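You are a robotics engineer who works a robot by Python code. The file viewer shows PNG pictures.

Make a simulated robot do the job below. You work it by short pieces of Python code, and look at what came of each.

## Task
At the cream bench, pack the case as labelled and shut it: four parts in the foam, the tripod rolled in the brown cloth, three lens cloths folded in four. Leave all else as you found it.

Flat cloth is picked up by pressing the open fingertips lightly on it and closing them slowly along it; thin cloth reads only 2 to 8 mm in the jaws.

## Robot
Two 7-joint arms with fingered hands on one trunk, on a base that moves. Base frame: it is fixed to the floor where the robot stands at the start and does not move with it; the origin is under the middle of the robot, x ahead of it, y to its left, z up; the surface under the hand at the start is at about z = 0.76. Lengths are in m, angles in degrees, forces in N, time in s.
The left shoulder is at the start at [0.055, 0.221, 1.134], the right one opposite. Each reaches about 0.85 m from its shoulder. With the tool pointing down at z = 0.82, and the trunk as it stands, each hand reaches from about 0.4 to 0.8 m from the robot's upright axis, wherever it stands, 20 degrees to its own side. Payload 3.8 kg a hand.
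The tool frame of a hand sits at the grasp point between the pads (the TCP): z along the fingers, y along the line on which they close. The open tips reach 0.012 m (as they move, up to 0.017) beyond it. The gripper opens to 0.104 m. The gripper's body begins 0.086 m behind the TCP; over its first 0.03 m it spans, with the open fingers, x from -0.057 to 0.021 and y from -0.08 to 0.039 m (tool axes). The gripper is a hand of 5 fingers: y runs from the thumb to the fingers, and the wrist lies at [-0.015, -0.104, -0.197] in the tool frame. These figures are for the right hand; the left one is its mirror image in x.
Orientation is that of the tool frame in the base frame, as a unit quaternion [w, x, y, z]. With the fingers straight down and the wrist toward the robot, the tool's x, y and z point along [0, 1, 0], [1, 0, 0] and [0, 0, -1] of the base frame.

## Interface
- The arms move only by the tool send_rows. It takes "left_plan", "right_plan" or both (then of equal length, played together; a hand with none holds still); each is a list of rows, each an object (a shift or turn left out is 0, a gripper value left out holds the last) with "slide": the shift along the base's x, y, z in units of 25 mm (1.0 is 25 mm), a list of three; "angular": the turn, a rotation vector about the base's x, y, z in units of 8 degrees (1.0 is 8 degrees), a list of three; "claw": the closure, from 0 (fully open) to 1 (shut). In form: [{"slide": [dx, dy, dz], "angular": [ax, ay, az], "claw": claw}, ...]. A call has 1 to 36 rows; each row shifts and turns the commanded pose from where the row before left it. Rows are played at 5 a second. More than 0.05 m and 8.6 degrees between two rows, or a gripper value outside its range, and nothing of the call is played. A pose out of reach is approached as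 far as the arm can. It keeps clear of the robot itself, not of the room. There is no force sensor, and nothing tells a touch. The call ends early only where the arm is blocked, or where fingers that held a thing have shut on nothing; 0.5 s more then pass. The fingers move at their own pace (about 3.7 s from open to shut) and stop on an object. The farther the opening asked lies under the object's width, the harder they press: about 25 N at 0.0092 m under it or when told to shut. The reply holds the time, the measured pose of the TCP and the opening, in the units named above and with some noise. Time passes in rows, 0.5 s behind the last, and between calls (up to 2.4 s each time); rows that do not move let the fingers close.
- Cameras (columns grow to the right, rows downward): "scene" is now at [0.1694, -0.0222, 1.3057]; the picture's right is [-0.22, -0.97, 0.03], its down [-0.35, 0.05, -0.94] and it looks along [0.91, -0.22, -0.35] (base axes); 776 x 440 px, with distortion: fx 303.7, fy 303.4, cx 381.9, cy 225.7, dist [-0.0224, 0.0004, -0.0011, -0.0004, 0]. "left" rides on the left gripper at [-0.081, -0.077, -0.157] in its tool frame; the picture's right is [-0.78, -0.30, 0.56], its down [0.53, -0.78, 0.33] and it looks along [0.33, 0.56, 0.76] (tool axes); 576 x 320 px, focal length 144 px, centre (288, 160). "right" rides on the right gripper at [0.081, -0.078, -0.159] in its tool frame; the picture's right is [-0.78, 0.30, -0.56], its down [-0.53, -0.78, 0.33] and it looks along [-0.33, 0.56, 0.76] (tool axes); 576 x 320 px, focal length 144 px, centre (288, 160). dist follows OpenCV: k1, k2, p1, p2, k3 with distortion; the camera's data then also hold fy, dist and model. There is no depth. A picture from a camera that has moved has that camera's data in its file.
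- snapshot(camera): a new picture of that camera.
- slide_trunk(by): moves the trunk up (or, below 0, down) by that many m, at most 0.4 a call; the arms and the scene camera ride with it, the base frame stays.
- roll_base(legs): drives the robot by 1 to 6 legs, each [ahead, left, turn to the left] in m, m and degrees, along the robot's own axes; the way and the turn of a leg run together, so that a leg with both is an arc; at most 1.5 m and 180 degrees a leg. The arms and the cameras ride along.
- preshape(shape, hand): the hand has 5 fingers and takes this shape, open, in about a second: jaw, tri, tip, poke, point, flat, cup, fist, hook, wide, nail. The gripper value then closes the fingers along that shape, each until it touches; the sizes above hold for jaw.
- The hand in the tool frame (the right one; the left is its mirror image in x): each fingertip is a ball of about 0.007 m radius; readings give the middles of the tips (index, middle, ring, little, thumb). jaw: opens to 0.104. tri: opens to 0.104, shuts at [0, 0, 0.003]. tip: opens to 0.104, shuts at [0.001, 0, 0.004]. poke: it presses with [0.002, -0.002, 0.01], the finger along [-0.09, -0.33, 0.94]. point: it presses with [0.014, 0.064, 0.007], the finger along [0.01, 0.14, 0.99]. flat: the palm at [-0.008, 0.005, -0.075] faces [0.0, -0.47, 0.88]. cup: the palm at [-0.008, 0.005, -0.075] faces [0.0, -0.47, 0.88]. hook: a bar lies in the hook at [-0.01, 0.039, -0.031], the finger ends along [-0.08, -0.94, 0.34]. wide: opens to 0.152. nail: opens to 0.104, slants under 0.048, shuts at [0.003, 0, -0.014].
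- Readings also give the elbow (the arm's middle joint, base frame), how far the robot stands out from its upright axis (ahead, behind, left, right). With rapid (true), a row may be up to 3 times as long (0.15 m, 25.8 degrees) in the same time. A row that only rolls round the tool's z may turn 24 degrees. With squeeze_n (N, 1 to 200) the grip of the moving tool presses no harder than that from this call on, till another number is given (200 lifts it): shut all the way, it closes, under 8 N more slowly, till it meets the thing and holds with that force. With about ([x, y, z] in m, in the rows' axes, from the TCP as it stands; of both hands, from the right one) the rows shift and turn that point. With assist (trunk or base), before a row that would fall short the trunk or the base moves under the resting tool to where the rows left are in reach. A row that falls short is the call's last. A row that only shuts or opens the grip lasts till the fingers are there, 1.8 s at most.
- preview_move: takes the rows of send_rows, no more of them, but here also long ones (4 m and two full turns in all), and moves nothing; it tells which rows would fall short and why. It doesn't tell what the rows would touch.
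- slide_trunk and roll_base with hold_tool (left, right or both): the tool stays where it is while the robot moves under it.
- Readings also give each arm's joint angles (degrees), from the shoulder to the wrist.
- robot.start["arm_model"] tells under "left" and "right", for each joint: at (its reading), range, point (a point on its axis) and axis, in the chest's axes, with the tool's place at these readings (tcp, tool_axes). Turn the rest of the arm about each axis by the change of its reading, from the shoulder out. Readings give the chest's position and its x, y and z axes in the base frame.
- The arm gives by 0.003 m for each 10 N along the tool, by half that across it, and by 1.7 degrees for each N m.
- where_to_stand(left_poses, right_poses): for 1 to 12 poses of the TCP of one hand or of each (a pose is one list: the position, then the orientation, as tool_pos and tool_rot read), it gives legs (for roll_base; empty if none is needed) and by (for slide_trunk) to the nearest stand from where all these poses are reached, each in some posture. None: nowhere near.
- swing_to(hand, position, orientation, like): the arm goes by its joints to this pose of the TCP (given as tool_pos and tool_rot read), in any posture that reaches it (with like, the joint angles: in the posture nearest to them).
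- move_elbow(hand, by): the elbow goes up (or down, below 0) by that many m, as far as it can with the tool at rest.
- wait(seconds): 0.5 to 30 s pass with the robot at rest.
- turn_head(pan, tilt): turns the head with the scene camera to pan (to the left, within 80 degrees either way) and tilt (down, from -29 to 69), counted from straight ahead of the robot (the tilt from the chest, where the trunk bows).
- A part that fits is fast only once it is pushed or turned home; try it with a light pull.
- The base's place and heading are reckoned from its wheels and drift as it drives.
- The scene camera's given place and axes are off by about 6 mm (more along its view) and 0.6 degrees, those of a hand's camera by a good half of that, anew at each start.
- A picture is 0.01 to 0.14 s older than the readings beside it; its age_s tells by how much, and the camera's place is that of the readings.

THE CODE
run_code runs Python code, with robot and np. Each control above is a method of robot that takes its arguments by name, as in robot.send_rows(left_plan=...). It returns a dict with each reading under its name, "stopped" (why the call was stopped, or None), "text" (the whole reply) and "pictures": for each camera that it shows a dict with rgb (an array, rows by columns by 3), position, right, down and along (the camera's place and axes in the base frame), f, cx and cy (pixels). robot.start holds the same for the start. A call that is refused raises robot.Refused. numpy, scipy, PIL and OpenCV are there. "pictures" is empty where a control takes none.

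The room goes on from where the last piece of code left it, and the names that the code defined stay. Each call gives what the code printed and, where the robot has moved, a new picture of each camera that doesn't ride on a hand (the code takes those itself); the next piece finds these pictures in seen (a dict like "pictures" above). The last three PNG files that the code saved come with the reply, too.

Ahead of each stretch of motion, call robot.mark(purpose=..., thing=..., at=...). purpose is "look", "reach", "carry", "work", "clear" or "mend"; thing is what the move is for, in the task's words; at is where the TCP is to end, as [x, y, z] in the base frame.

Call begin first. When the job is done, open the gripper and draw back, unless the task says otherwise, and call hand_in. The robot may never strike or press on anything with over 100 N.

Request:
begin()

```text
The code runs in /workdir/runs/start0.
t: 0.0
left_tool_pos: [0.5479, 0.2103, 1.088]
left_tool_rot: [0.001, 0.708, 0.706, -0.002]
left_opening: 0.1037
left_shape: jaw
left_fingertips: [[-0.0054, 0.0576, 0.0036], [0.0107, 0.0585, 0.0037], [0.0282, 0.0602, 0.0002], [0.0431, 0.0573, -0.0197], [0.0005, -0.0591, 0.0018]]
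left_joint angles: [85.3, 49.8, -47.1, 106.9, 61.5, -98.1, 43.0]
left_elbow: [0.2588, 0.43, 1.1053]
right_tool_pos: [0.4356, -0.2816, 1.1972]
right_tool_rot: [0.001, 0.708, 0.706, 0.001]
right_opening: 0.1037
right_shape: jaw
right_fingertips: [[0.0053, 0.0576, 0.0027], [-0.01, 0.0594, 0.0039], [-0.0286, 0.0591, 0.0001], [-0.0425, 0.0567, -0.0195], [-0.0002, -0.0589, 0.0014]]
right_joint angles: [11.6, 118.4, 32.4, 114.3, 109.2, -76.0, 37.9]
right_elbow: [0.072, -0.47, 1.2881]
trunk travel left (down, up): [-0.213, 0.243]
robot x, y, heading: [0.0017, 0.0009, 0.1]
stands out: [0.63, 0.32, 0.51, 0.55]
chest position: [0.0152, 0.0, 1.1399]
chest axes: [[0.9878, 0.0, -0.1556], [0.0, 1.0, 0.0], [0.1556, 0.0, 0.9878]]
head pan, tilt: [-13.0, 11.7]
at 0 s; pictures: scene
```

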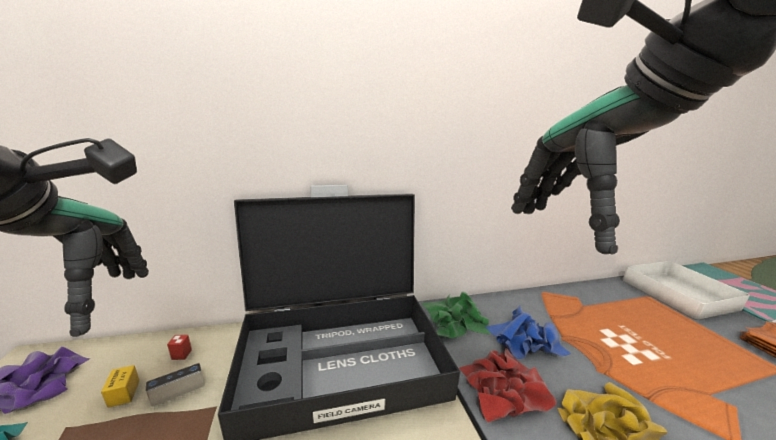

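```python
import json
print(robot.start.keys())
print(robot.start["arm_model"])
robot.mark(purpose="look", thing="cream bench", at=[0.5479,0.2103,1.088])
r=robot.turn_head(pan=8, tilt=40)
print(r['text'])
print(r.keys())
```

```text
dict_keys(['stopped', 'text', 't', 'left_tool_pos', 'left_tool_rot', 'left_opening', 'left_shape', 'left_fingertips', 'left_joint angles', 'left_elbow', 'right_tool_pos', 'right_tool_rot', 'right_opening', 'right_shape', 'right_fingertips', 'right_joint angles', 'right_elbow', 'trunk travel left (down, up)', 'robot x, y, heading', 'stands out', 'chest position', 'chest axes', 'head pan, tilt', 'pictures', 'arm_model'])
{'left': {'at': [85.35, 49.8, -47.15, 106.86, 61.46, -98.13, 42.97], 'range': [[-66.0, 170.0], [-23.0, 147.0], [-147.0, 147.0], [2.0, 144.0], [-164.0, 164.0], [-115.0, 115.0], [-172.0, 172.0]], 'point': [[0.0397, 0.1521, 0.0002], [0.0397, 0.2211, 0.0002], [0.0961, 0.288, -0.0044], [0.2457, 0.4302, 0.0037], [0.3112, 0.3769, 0.0728], [0.4004, 0.2265, 0.2112], [0.4399, 0.2262, 0.1728]], 'axis': [[0.0, -1.0, 0.0], [0.0809, 0.0, 0.9967], [-0.6434, -0.7638, 0.0522], [0.4584, -0.439, -0.7727], [-0.4001, 0.6744, -0.6205], [-0.4781, -0.7313, -0.4865], [-0.7175, 0.0057, 0.6966]], 'slides': [False, False, False, False, False, False, False], 'tcp': [0.5339, 0.2103, 0.0324], 'tool_axes': [[0.0045, 1.0, -0.0035], [0.9881, -0.0039, 0.1538], [0.1538, -0.0042, -0.9881]]}, 'right': {'at': [11.61, 118.4, 32.35, 114.31, 109.21, -76.0, 37.9], 'range': [[-66.0, 170.0], [-23.0, 147.0], [-147.0, 147.0], [2.0, 144.0], [-164.0, 164.0], [-115.0, 115.0], [-172.0, 172.0]], 'point': [[0.0397, -0.1521, 0.0002], [0.0397, -0.2211, 0.0002], [0.0313, -0.2981, 0.041], [0.0334, -0.4704, 0.155], [0.1139, -0.4287, 0.2154], [0.2717, -0.2962, 0.301], [0.3113, -0.2963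, 0.2628]], 'axis': [[0.0, -1.0, 0.0], [-0.9795, 0.0, -0.2014], [-0.0958, -0.8796, 0.4659], [-0.6738, 0.4018, 0.6201], [0.7071, 0.5941, 0.3834], [0.4241, -0.7902, 0.4423], [0.72, -0.0019, -0.6939]], 'slides': [False, False, False, False, False, False, False], 'tcp': [0.4059, -0.2815, 0.1226], 'tool_axes': [[0.0026, 1.0, 0.0], [0.9875, -0.0026, 0.1574], [0.1574, -0.0005, -0.9875]]}}
t: 1.3
left_tool_pos: [0.5479, 0.2103, 1.088]
left_tool_rot: [0.001, 0.708, 0.706, -0.002]
left_opening: 0.1037
left_shape: jaw
left_fingertips: [[-0.0054, 0.0576, 0.0036], [0.0107, 0.0585, 0.0037], [0.0282, 0.0602, 0.0002], [0.0431, 0.0573, -0.0197], [0.0005, -0.0591, 0.0018]]
left_joint angles: [85.3, 49.8, -47.1, 106.9, 61.5, -98.1, 43.0]
left_elbow: [0.2588, 0.43, 1.1053]
right_tool_pos: [0.4356, -0.2816, 1.1973]
right_tool_rot: [0.001, 0.708, 0.706, 0.001]
right_opening: 0.1037
right_shape: jaw
right_fingertips: [[0.0053, 0.0576, 0.0027], [-0.01, 0.0594, 0.0039], [-0.0286, 0.0591, 0.0001], [-0.0425, 0.0567, -0.0195], [-0.0002, -0.0589, 0.0014]]
right_joint angles: [11.6, 118.4, 32.4, 114.3, 109.2, -76.0, 37.9]
right_elbow: [0.072, -0.47, 1.2881]
trunk travel left (down, up): [-0.213, 0.243]
robot x, y, heading: [0.0017, 0.0009, 0.1]
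stands out: [0.63, 0.32, 0.51, 0.55]
chest position: [0.0152, 0.0, 1.1399]
chest axes: [[0.9878, 0.0, -0.1556], [0.0, 1.0, 0.0], [0.1556, 0.0, 0.9878]]
head pan, tilt: [7.9, 40.0]
dict_keys(['stopped', 'text', 't', 'left_tool_pos', 'left_tool_rot', 'left_opening', 'left_shape', 'left_fingertips', 'left_joint angles', 'left_elbow', 'right_tool_pos', 'right_tool_rot', 'right_opening', 'right_shape', 'right_fingertips', 'right_joint angles', 'right_elbow', 'trunk travel left (down, up)', 'robot x, y, heading', 'stands out', 'chest position', 'chest axes', 'head pan, tilt', 'pictures'])
at 1 s; pictures: scene
```

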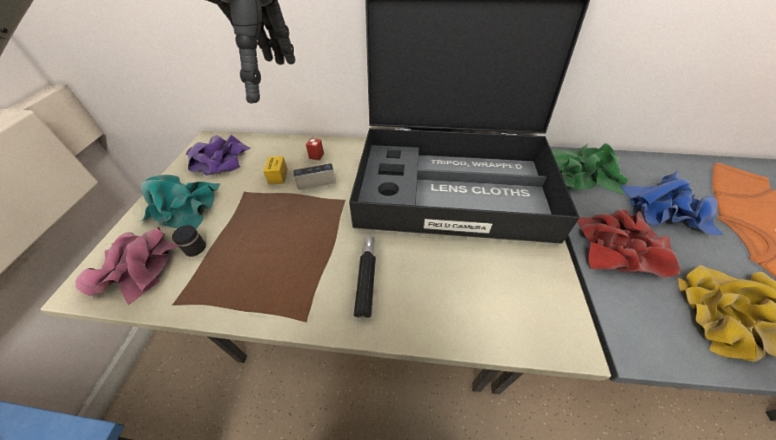

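```python
import cv2
from PIL import Image
p=seen['scene']
print({k:(v if k!='rgb' else v.shape) for k,v in p.items()})
def save(name,img): Image.fromarray(img).save(name)
def crop(p,x0,y0,x1,y1,s,name):
    im=p['rgb'][y0:y1,x0:x1]
    im=cv2.resize(im,None,fx=s,fy=s,interpolation=cv2.INTER_CUBIC)
    save(name,im)
S0=p
crop(p,340,100,600,260,5,'a.png')
crop(p,60,110,400,340,4,'b.png')
l=robot.snapshot(camera='left'); print(l.keys()); 
save('c.png',cv2.resize(l['pictures']['left']['rgb'],None,fx=2,fy=2,interpolation=cv2.INTER_CUBIC))
```

```text
{'position': array([0.1543, 0.0122, 1.2601]), 'right': array([ 0.1359, -0.9905, -0.0214]), 'down': array([-0.7477, -0.0883, -0.6581]), 'along': array([ 0.6499,  0.1054, -0.7526]), 'f': 303.7, 'cx': 381.9, 'cy': 225.7, 'fy': 303.4, 'dist': array([-0.0224,  0.0004, -0.0011, -0.0004,  0.    ]), 'model': 'radial', 'age_s': 0.038, 'rgb': (440, 776, 3)}
dict_keys(['stopped', 'text', 'taken', 'pictures'])
at 1 s; pictures: a.png, b.png, c.png
```

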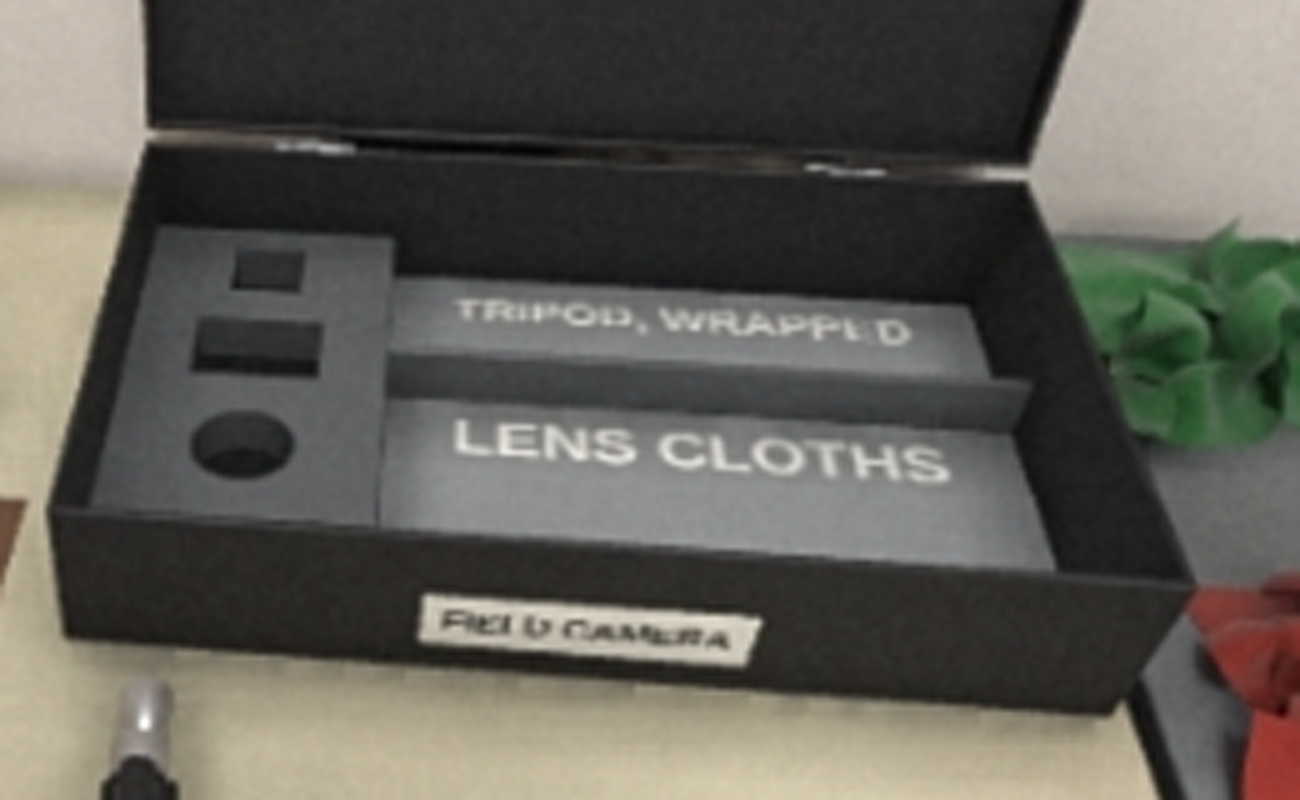

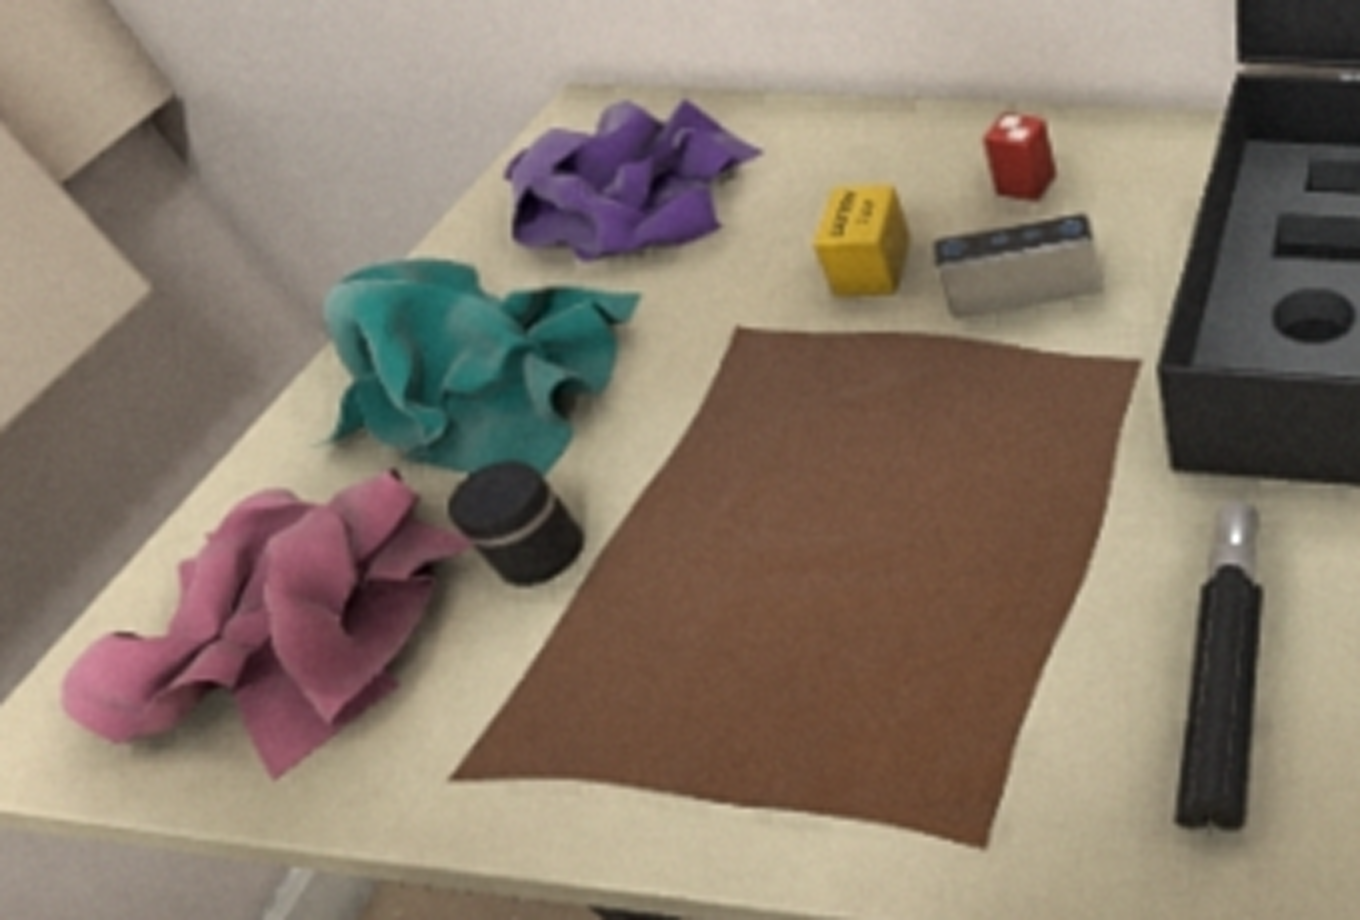

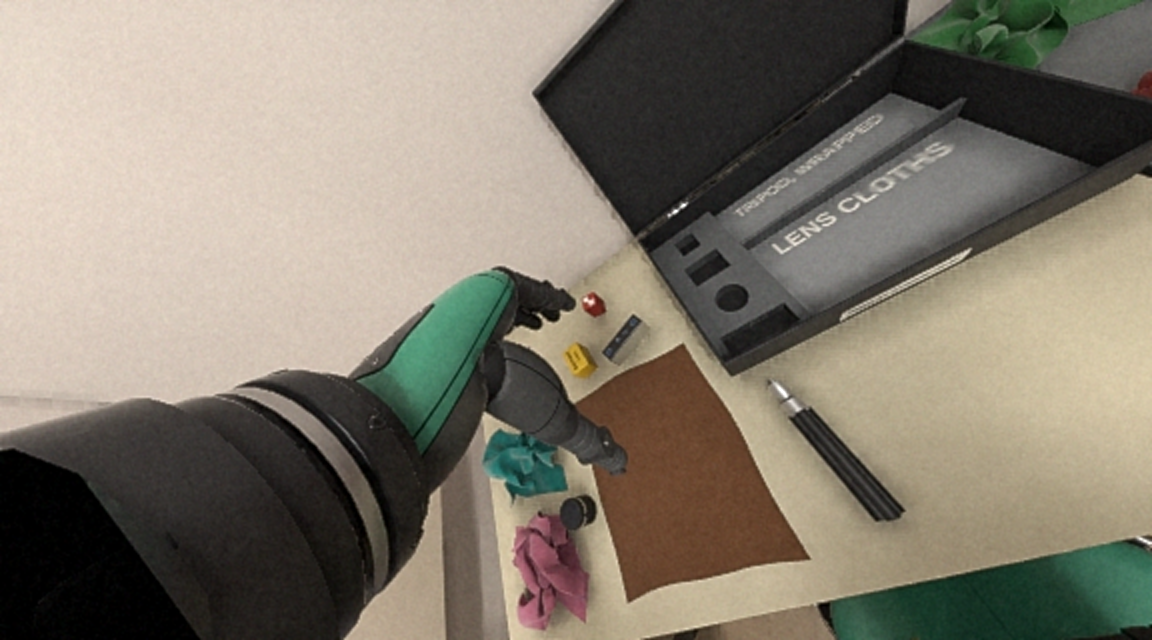

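```python
from scipy.spatial.transform import Rotation as Rot
from scipy.optimize import least_squares
np.set_printoptions(precision=4,suppress=True,linewidth=160)
def KD(p):
    K=np.array([[p['f'],0,p['cx']],[0,p.get('fy',p['f']),p['cy']],[0,0,1.]])
    D=np.array(p.get('dist',np.zeros(5)),float)
    return K,D
def Rc(p):
    M=np.array([p['right'],p['down'],p['along']],float).T
    u,s,vt=np.linalg.svd(M); return u@vt
def ray(p,u,v):
    K,D=KD(p)
    xy=cv2.undistortPoints(np.array([[[u,v]]],float),K,D)[0,0]
    d=Rc(p)@np.array([xy[0],xy[1],1.]); return np.array(p['position'],float),d/np.linalg.norm(d)
def hit(p,u,v,z):
    o,d=ray(p,u,v); return o+d*(z-o[2])/d[2]
def proj(p,X):
    X=np.atleast_2d(np.array(X,float)); K,D=KD(p)
    c=(X-p['position'])@Rc(p)
    x=c[:,0]/c[:,2]; y=c[:,1]/c[:,2]; r2=x*x+y*y
    k1,k2,p1,p2,k3=D
    rad=1+k1*r2+k2*r2*r2+k3*r2**3
    xd=x*rad+2*p1*x*y+p2*(r2+2*x*x); yd=y*rad+p1*(r2+2*y*y)+2*p2*x*y
    out=np.stack([K[0,0]*xd+K[0,2],K[1,1]*yd+K[1,2]],1)
    out[c[:,2]<=0]=-1e4
    return out
def tri(obs):
    A=np.zeros((3,3));b=np.zeros(3)
    for p,u,v in obs:
        o,d=ray(p,u,v);M=np.eye(3)-np.outer(d,d);A+=M;b+=M@o
    X=np.linalg.solve(A,b)
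    return X,[np.round(proj(p,X)[0]-[u,v],1) for p,u,v in obs]
def ortho(p,x0,x1,y0,y1,z,res=0.001,grid=0.05,name=None):
    # image: up=+x, left=+y
    xs=np.arange(x1,x0,-res); ys=np.arange(y1,y0,-res)
    Y,X=np.meshgrid(ys,xs)
    uv=proj(p,np.stack([X.ravel(),Y.ravel(),np.full(X.size,z)],1)).reshape(X.shape+(2,)).astype(np.float32)
    im=cv2.remap(p['rgb'],uv[...,0],uv[...,1],cv2.INTER_CUBIC)
    im=np.ascontiguousarray(im)
    if grid:
        ov=im.copy()
        for gx in np.arange(np.ceil(x0/grid)*grid,x1,grid):
            r=int(round((x1-gx)/res)); cv2.line(ov,(0,r),(im.shape[1],r),(0,255,255),1)
        for gy in np.arange(np.ceil(y0/grid)*grid,y1,grid):
            c=int(round((y1-gy)/res)); cv2.line(ov,(c,0),(c,im.shape[0]),(0,255,255),1)
        im=cv2.addWeighted(ov,0.3,im,0.7,0)
        for gx in np.arange(np.ceil(x0/grid)*grid,x1,grid):
            r=int(round((x1-gx)/res)); cv2.putText(im,'%.2f'%gx,(2,r-2),cv2.FONT_HERSHEY_SIMPLEX,0.4,(255,0,0),1,cv2.LINE_AA)
        for gy in np.arange(np.ceil(y0/grid)*grid,y1,grid):
            c=int(round((y1-gy)/res)); cv2.putText(im,'%.2f'%gy,(c+2,12),cv2.FONT_HERSHEY_SIMPLEX,0.4,(255,0,0),1,cv2.LINE_AA)
    if name: save(name,im)
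    return im
def snap(c): return robot.snapshot(camera=c)['pictures'][c]
def avg(c,n=6):
    ps=[snap(c) for i in range(n)]
    p=dict(ps[-1]); p['rgb']=np.clip(np.mean([q['rgb'].astype(float) for q in ps],0)+0.5,0,255).astype(np.uint8)
    for k in ['position','right','down','along']: p[k]=np.mean([q[k] for q in ps],0)
    return p
def zoom(p,x0,y0,x1,y1,s,name,gam=1.0,tick=10,pts=None):
    x0,y0,x1,y1=[int(a) for a in (x0,y0,x1,y1)]
    H,W=p['rgb'].shape[:2]; x0=max(x0,0);y0=max(y0,0);x1=min(x1,W);y1=min(y1,H)
    im=p['rgb'][y0:y1,x0:x1]
    if gam!=1: im=(255*(im/255.)**gam).astype(np.uint8)
    im=np.ascontiguousarray(cv2.resize(im,None,fx=s,fy=s,interpolation=cv2.INTER_CUBIC))
    if tick:
        for u in range(int(np.ceil(x0/tick)*tick),x1,tick):
            c=int((u-x0+0.5)*s); cv2.line(im,(c,0),(c,6),(255,0,0),1); cv2.putText(im,str(u),(c-12,18),cv2.FONT_HERSHEY_SIMPLEX,0.38,(255,0,0),1,cv2.LINE_AA)
        for v in range(int(np.ceil(y0/tick)*tick),y1,tick):
            c=int((v-y0+0.5)*s); cv2.line(im,(0,c),(6,c),(255,0,0),1); cv2.putText(im,str(v),(8,c+4),cv2.FONT_HERSHEY_SIMPLEX,0.38,(255,0,0),1,cv2.LINE_AA)
    if pts is not None:
        for u,v in proj(p,pts):
            cv2.circle(im,(int((u-x0+0.5)*s),int((v-y0+0.5)*s)),3,(0,255,0),1,cv2.LINE_AA)
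    if name: save(name,im)
    return im
S1=avg('scene'); L1=avg('left'); R1=avg('right')
ortho(S1,0.2,0.95,-0.6,0.75,0.76,name='a.png')
save('b.png',cv2.resize(R1['rgb'],None,fx=2,fy=2,interpolation=cv2.INTER_CUBIC))
ortho(L1,0.2,0.95,-0.6,0.75,0.76,name='c.png')
print({k:v for k,v in L1.items() if k!='rgb'})
print(robot.snapshot(camera='scene')['text'])
```

```text
{'position': array([0.4712, 0.1312, 1.246 ]), 'right': array([-0.3001, -0.7763, -0.5544]), 'down': array([-0.7744,  0.5375, -0.3335]), 'along': array([ 0.5568,  0.3292, -0.7625]), 'f': 143.5, 'cx': 288.0, 'cy': 160.0, 'age_s': 0.015}
taken
at 1 s; pictures: a.png, b.png, c.png
```

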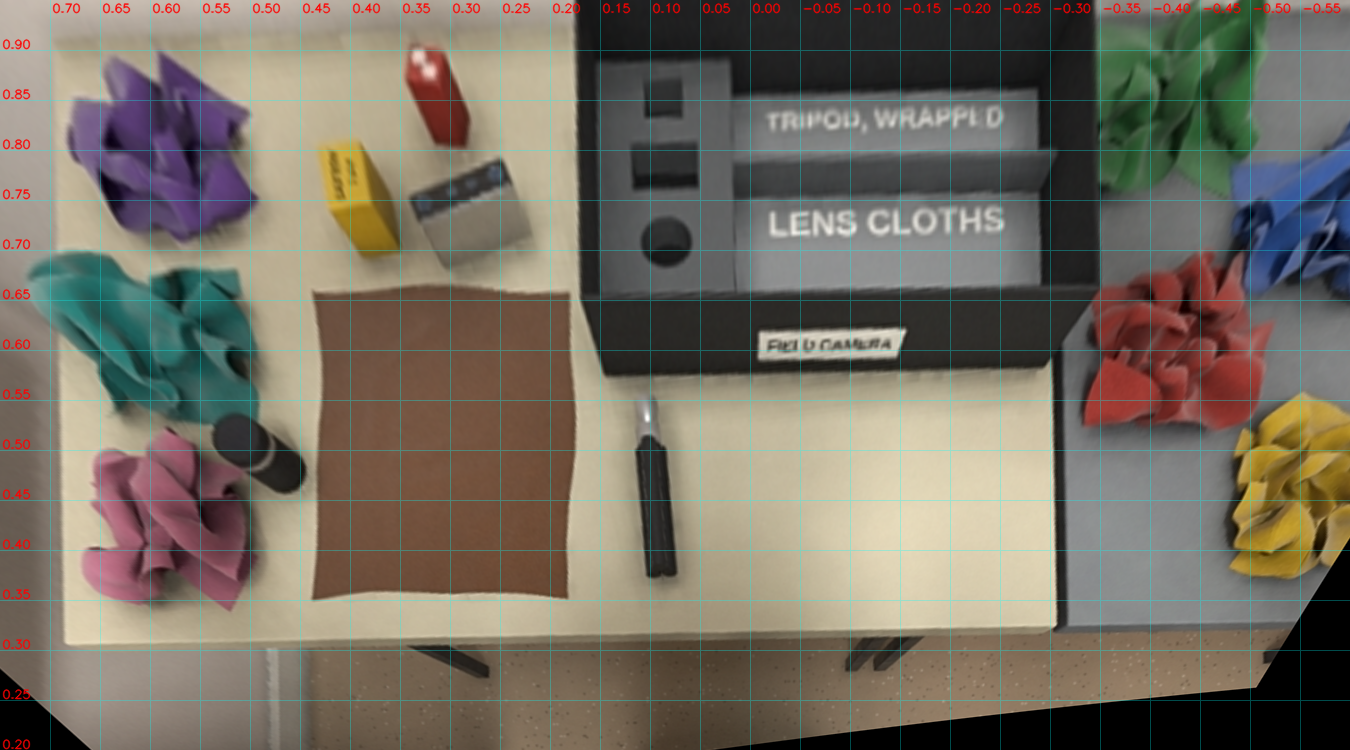

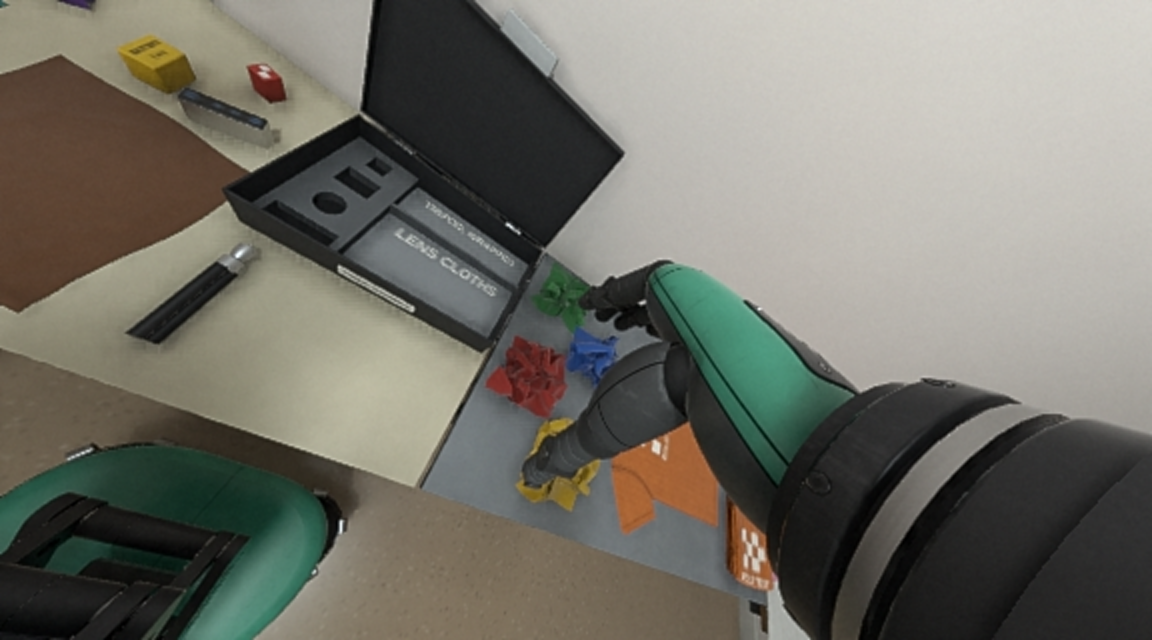

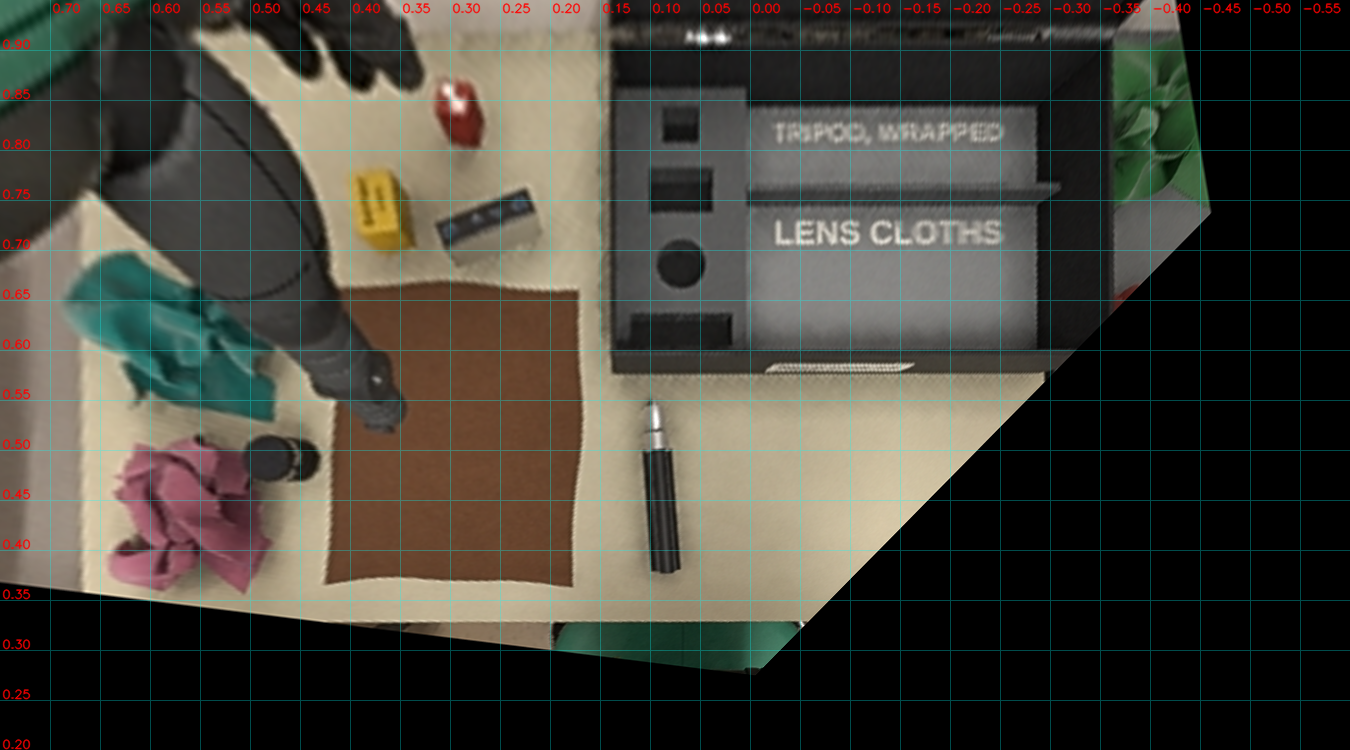

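```python
zoom(S1,340,115,470,240,9,'a.png',gam=0.6)
zoom(L1,310,95,420,195,11,'b.png',gam=0.6)
zoom(R1,100,45,220,140,11,'c.png',gam=0.6)
```

```text
at 1 s; pictures: a.png, b.png, c.png
```

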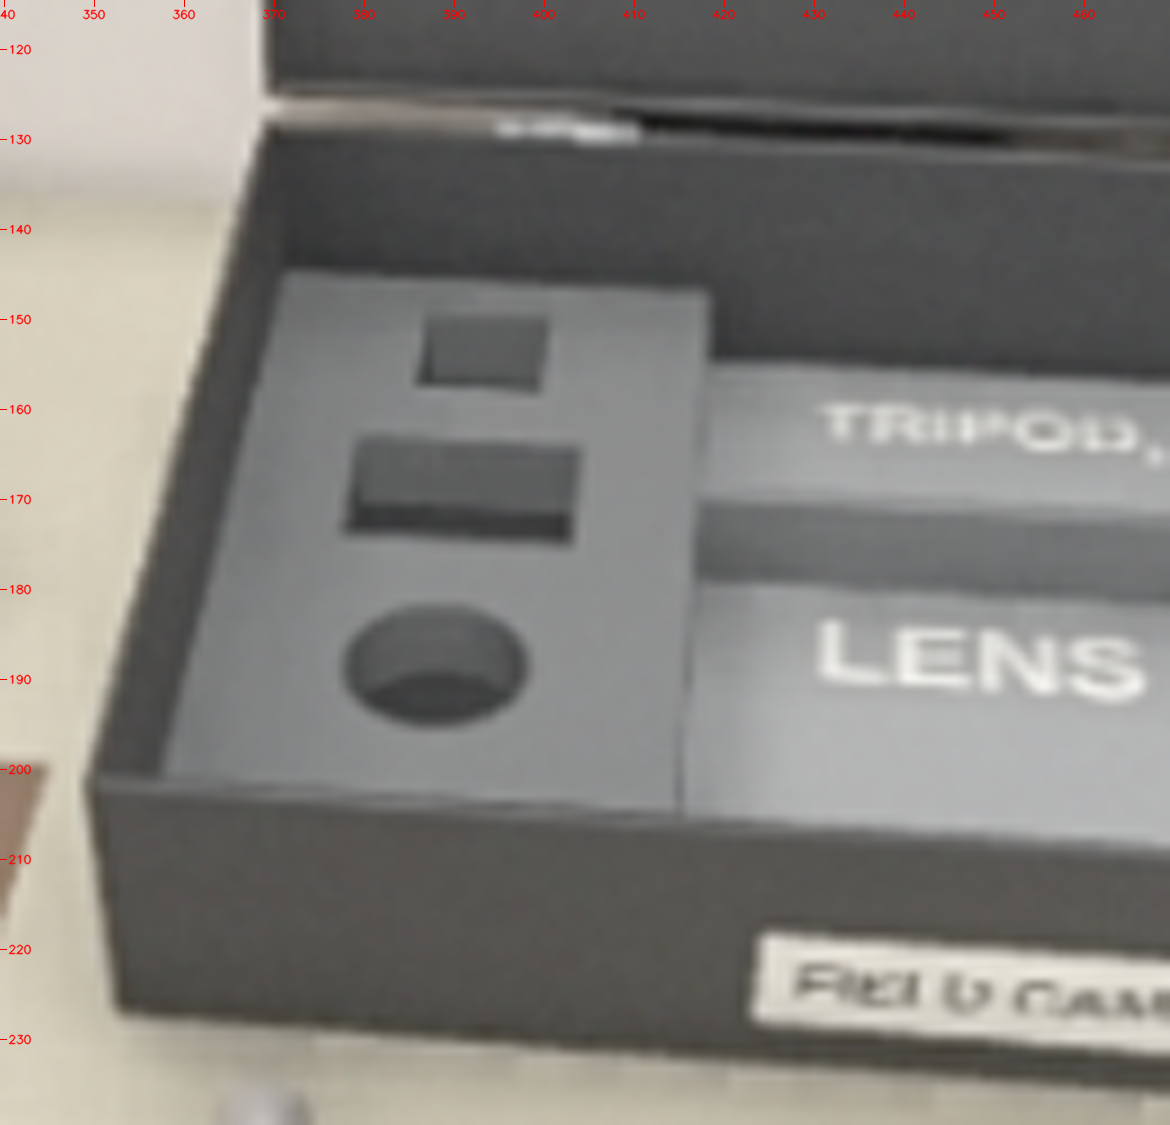

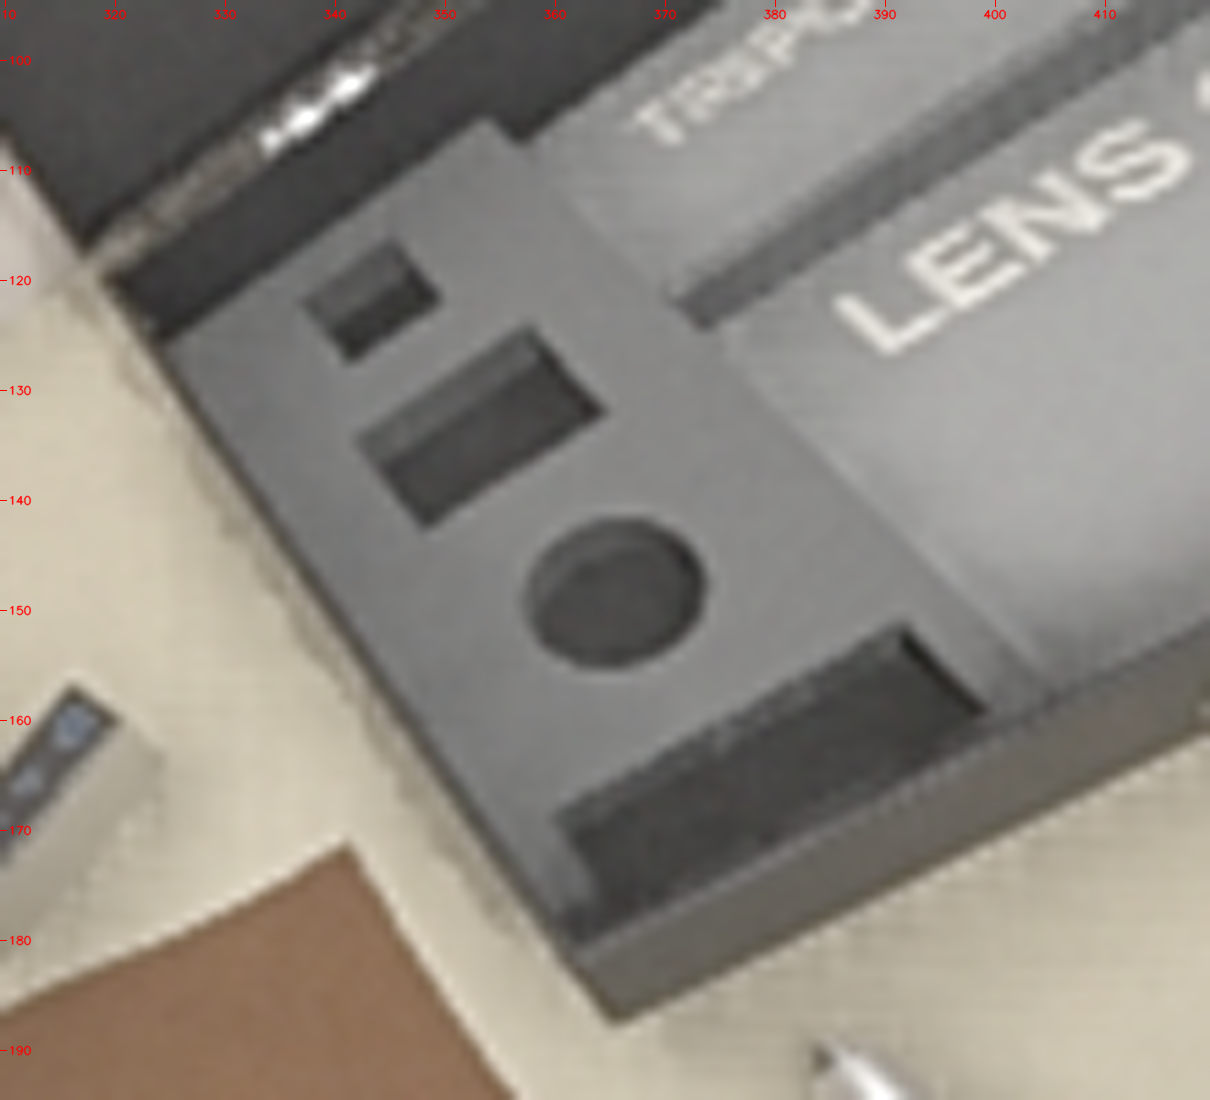

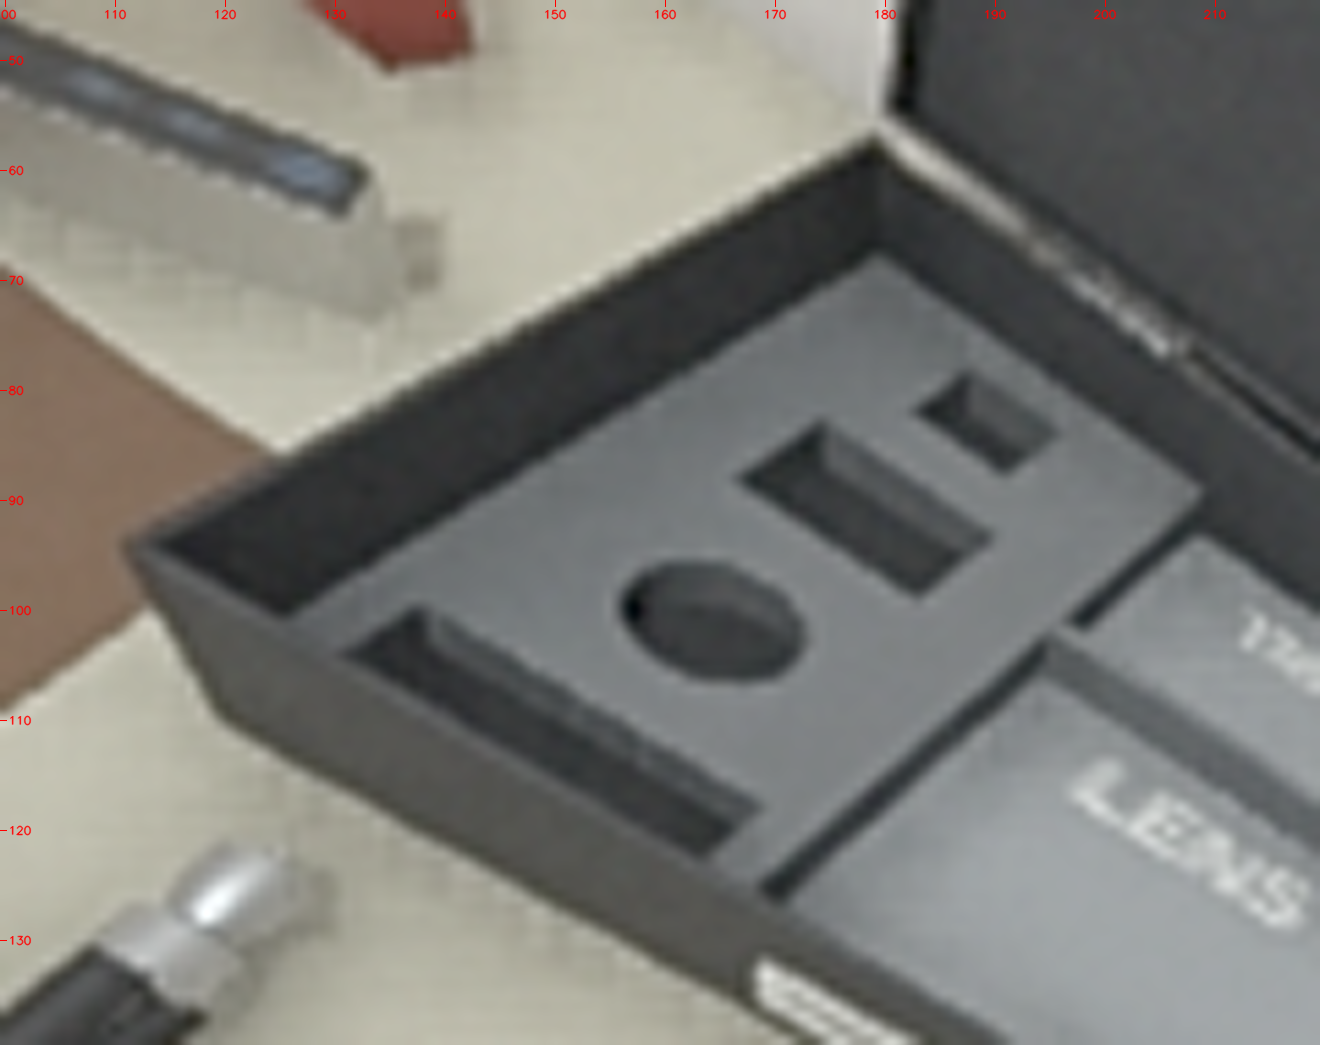

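```python
zoom(S1,235,130,355,210,11,'a.png',gam=0.8)
zoom(L1,265,135,350,205,14,'b.png',gam=0.8)
zoom(R1,20,5,150,80,10,'c.png',gam=0.8)
```

```text
at 1 s; pictures: a.png, b.png, c.png
```

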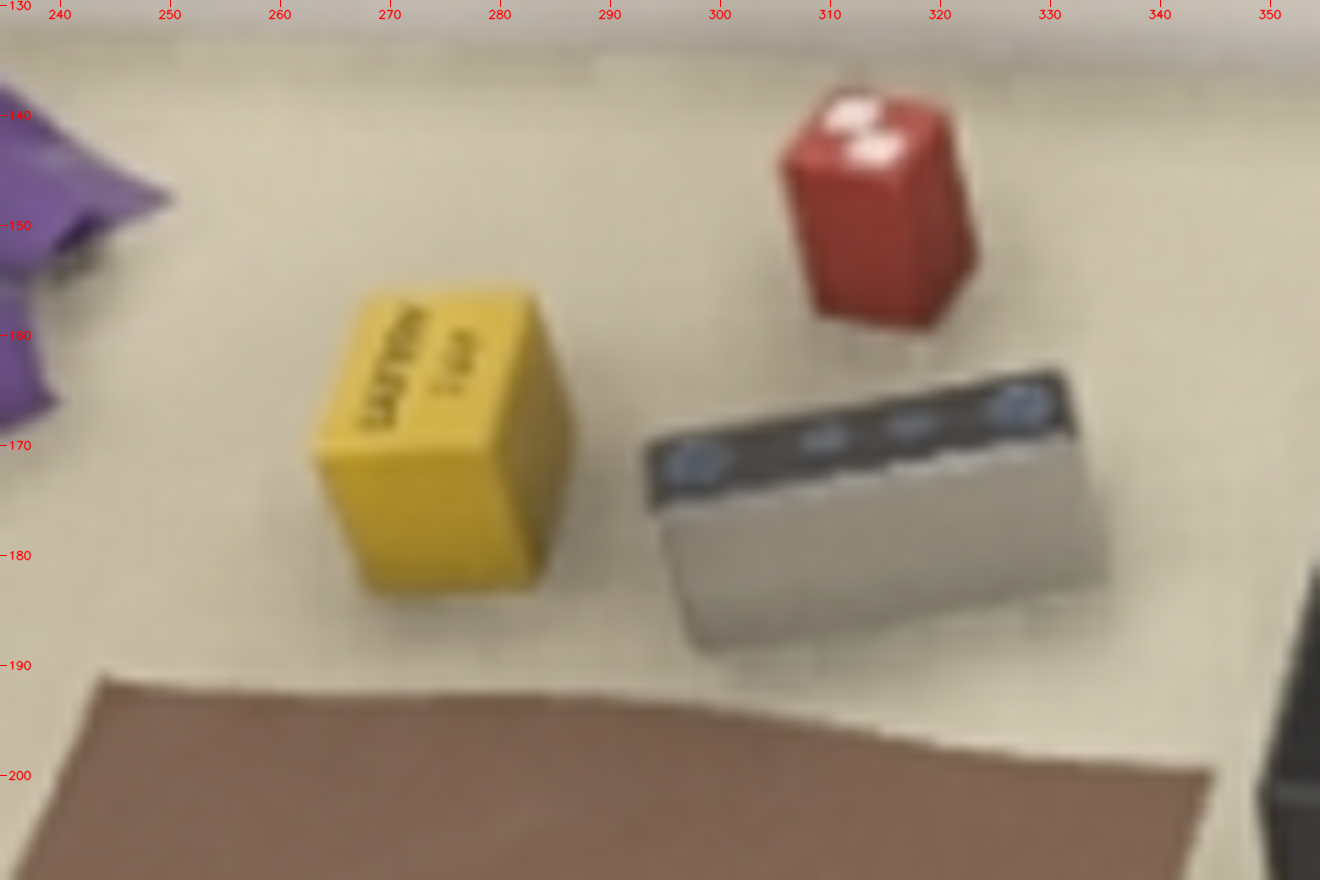

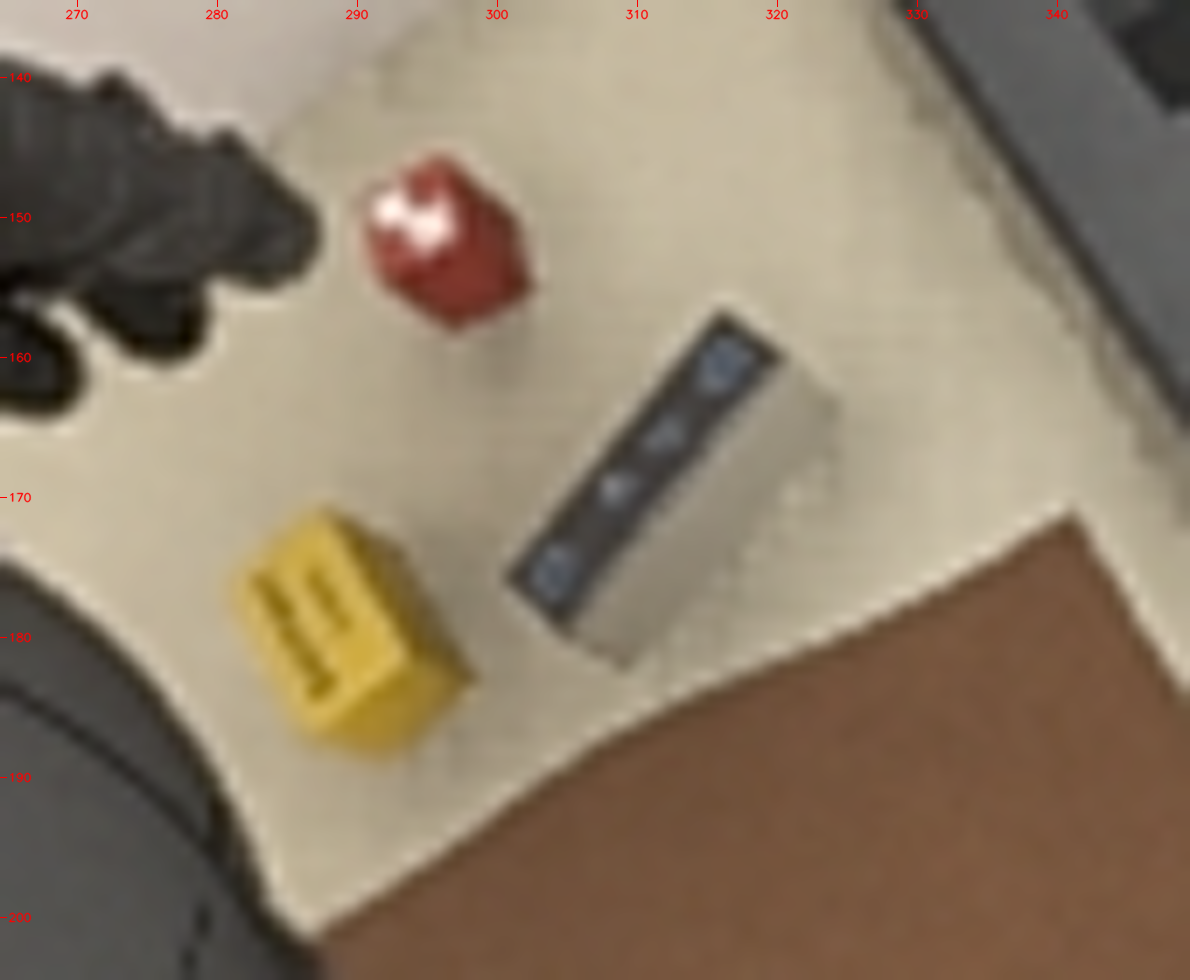

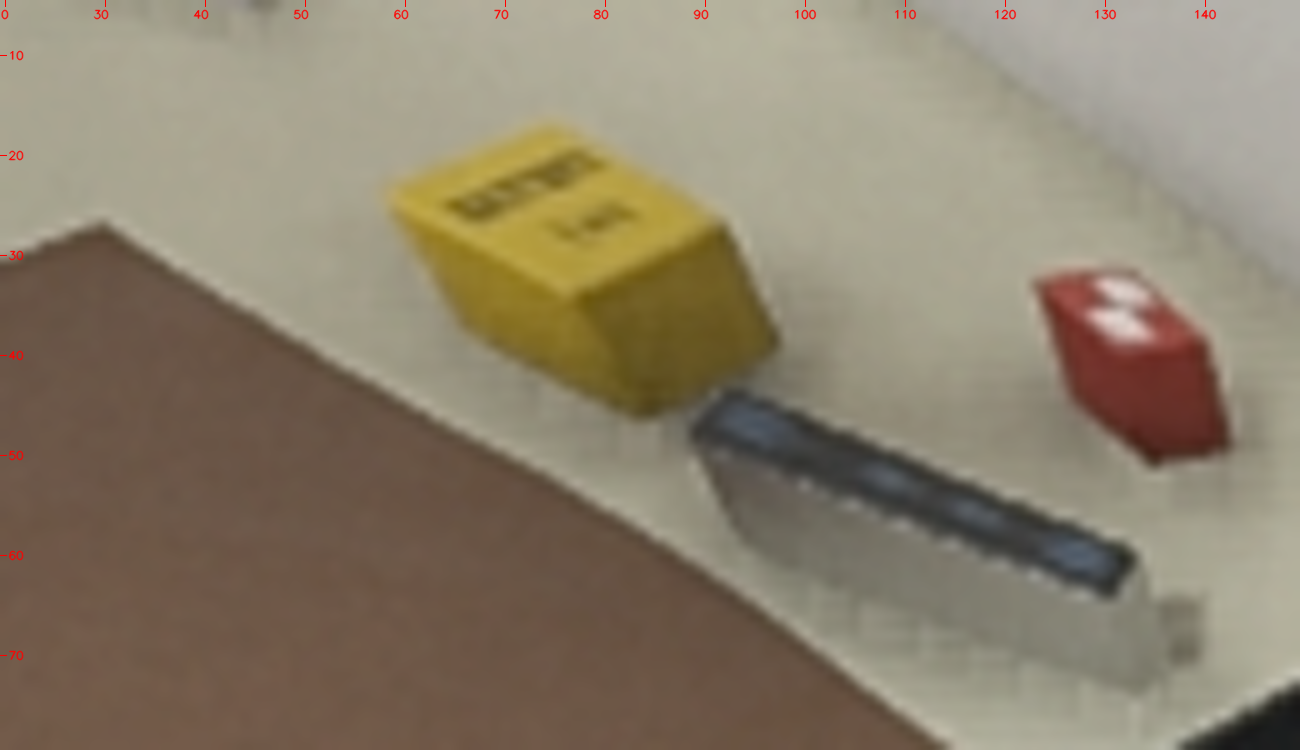

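```python
zoom(S1,470,115,600,250,8,'a.png',gam=0.6)
zoom(L1,420,0,576,110,8,'b.png',gam=0.6)
zoom(R1,190,0,330,250,5,'c.png',gam=0.6)
```

```text
at 1 s; pictures: a.png, b.png, c.png
```

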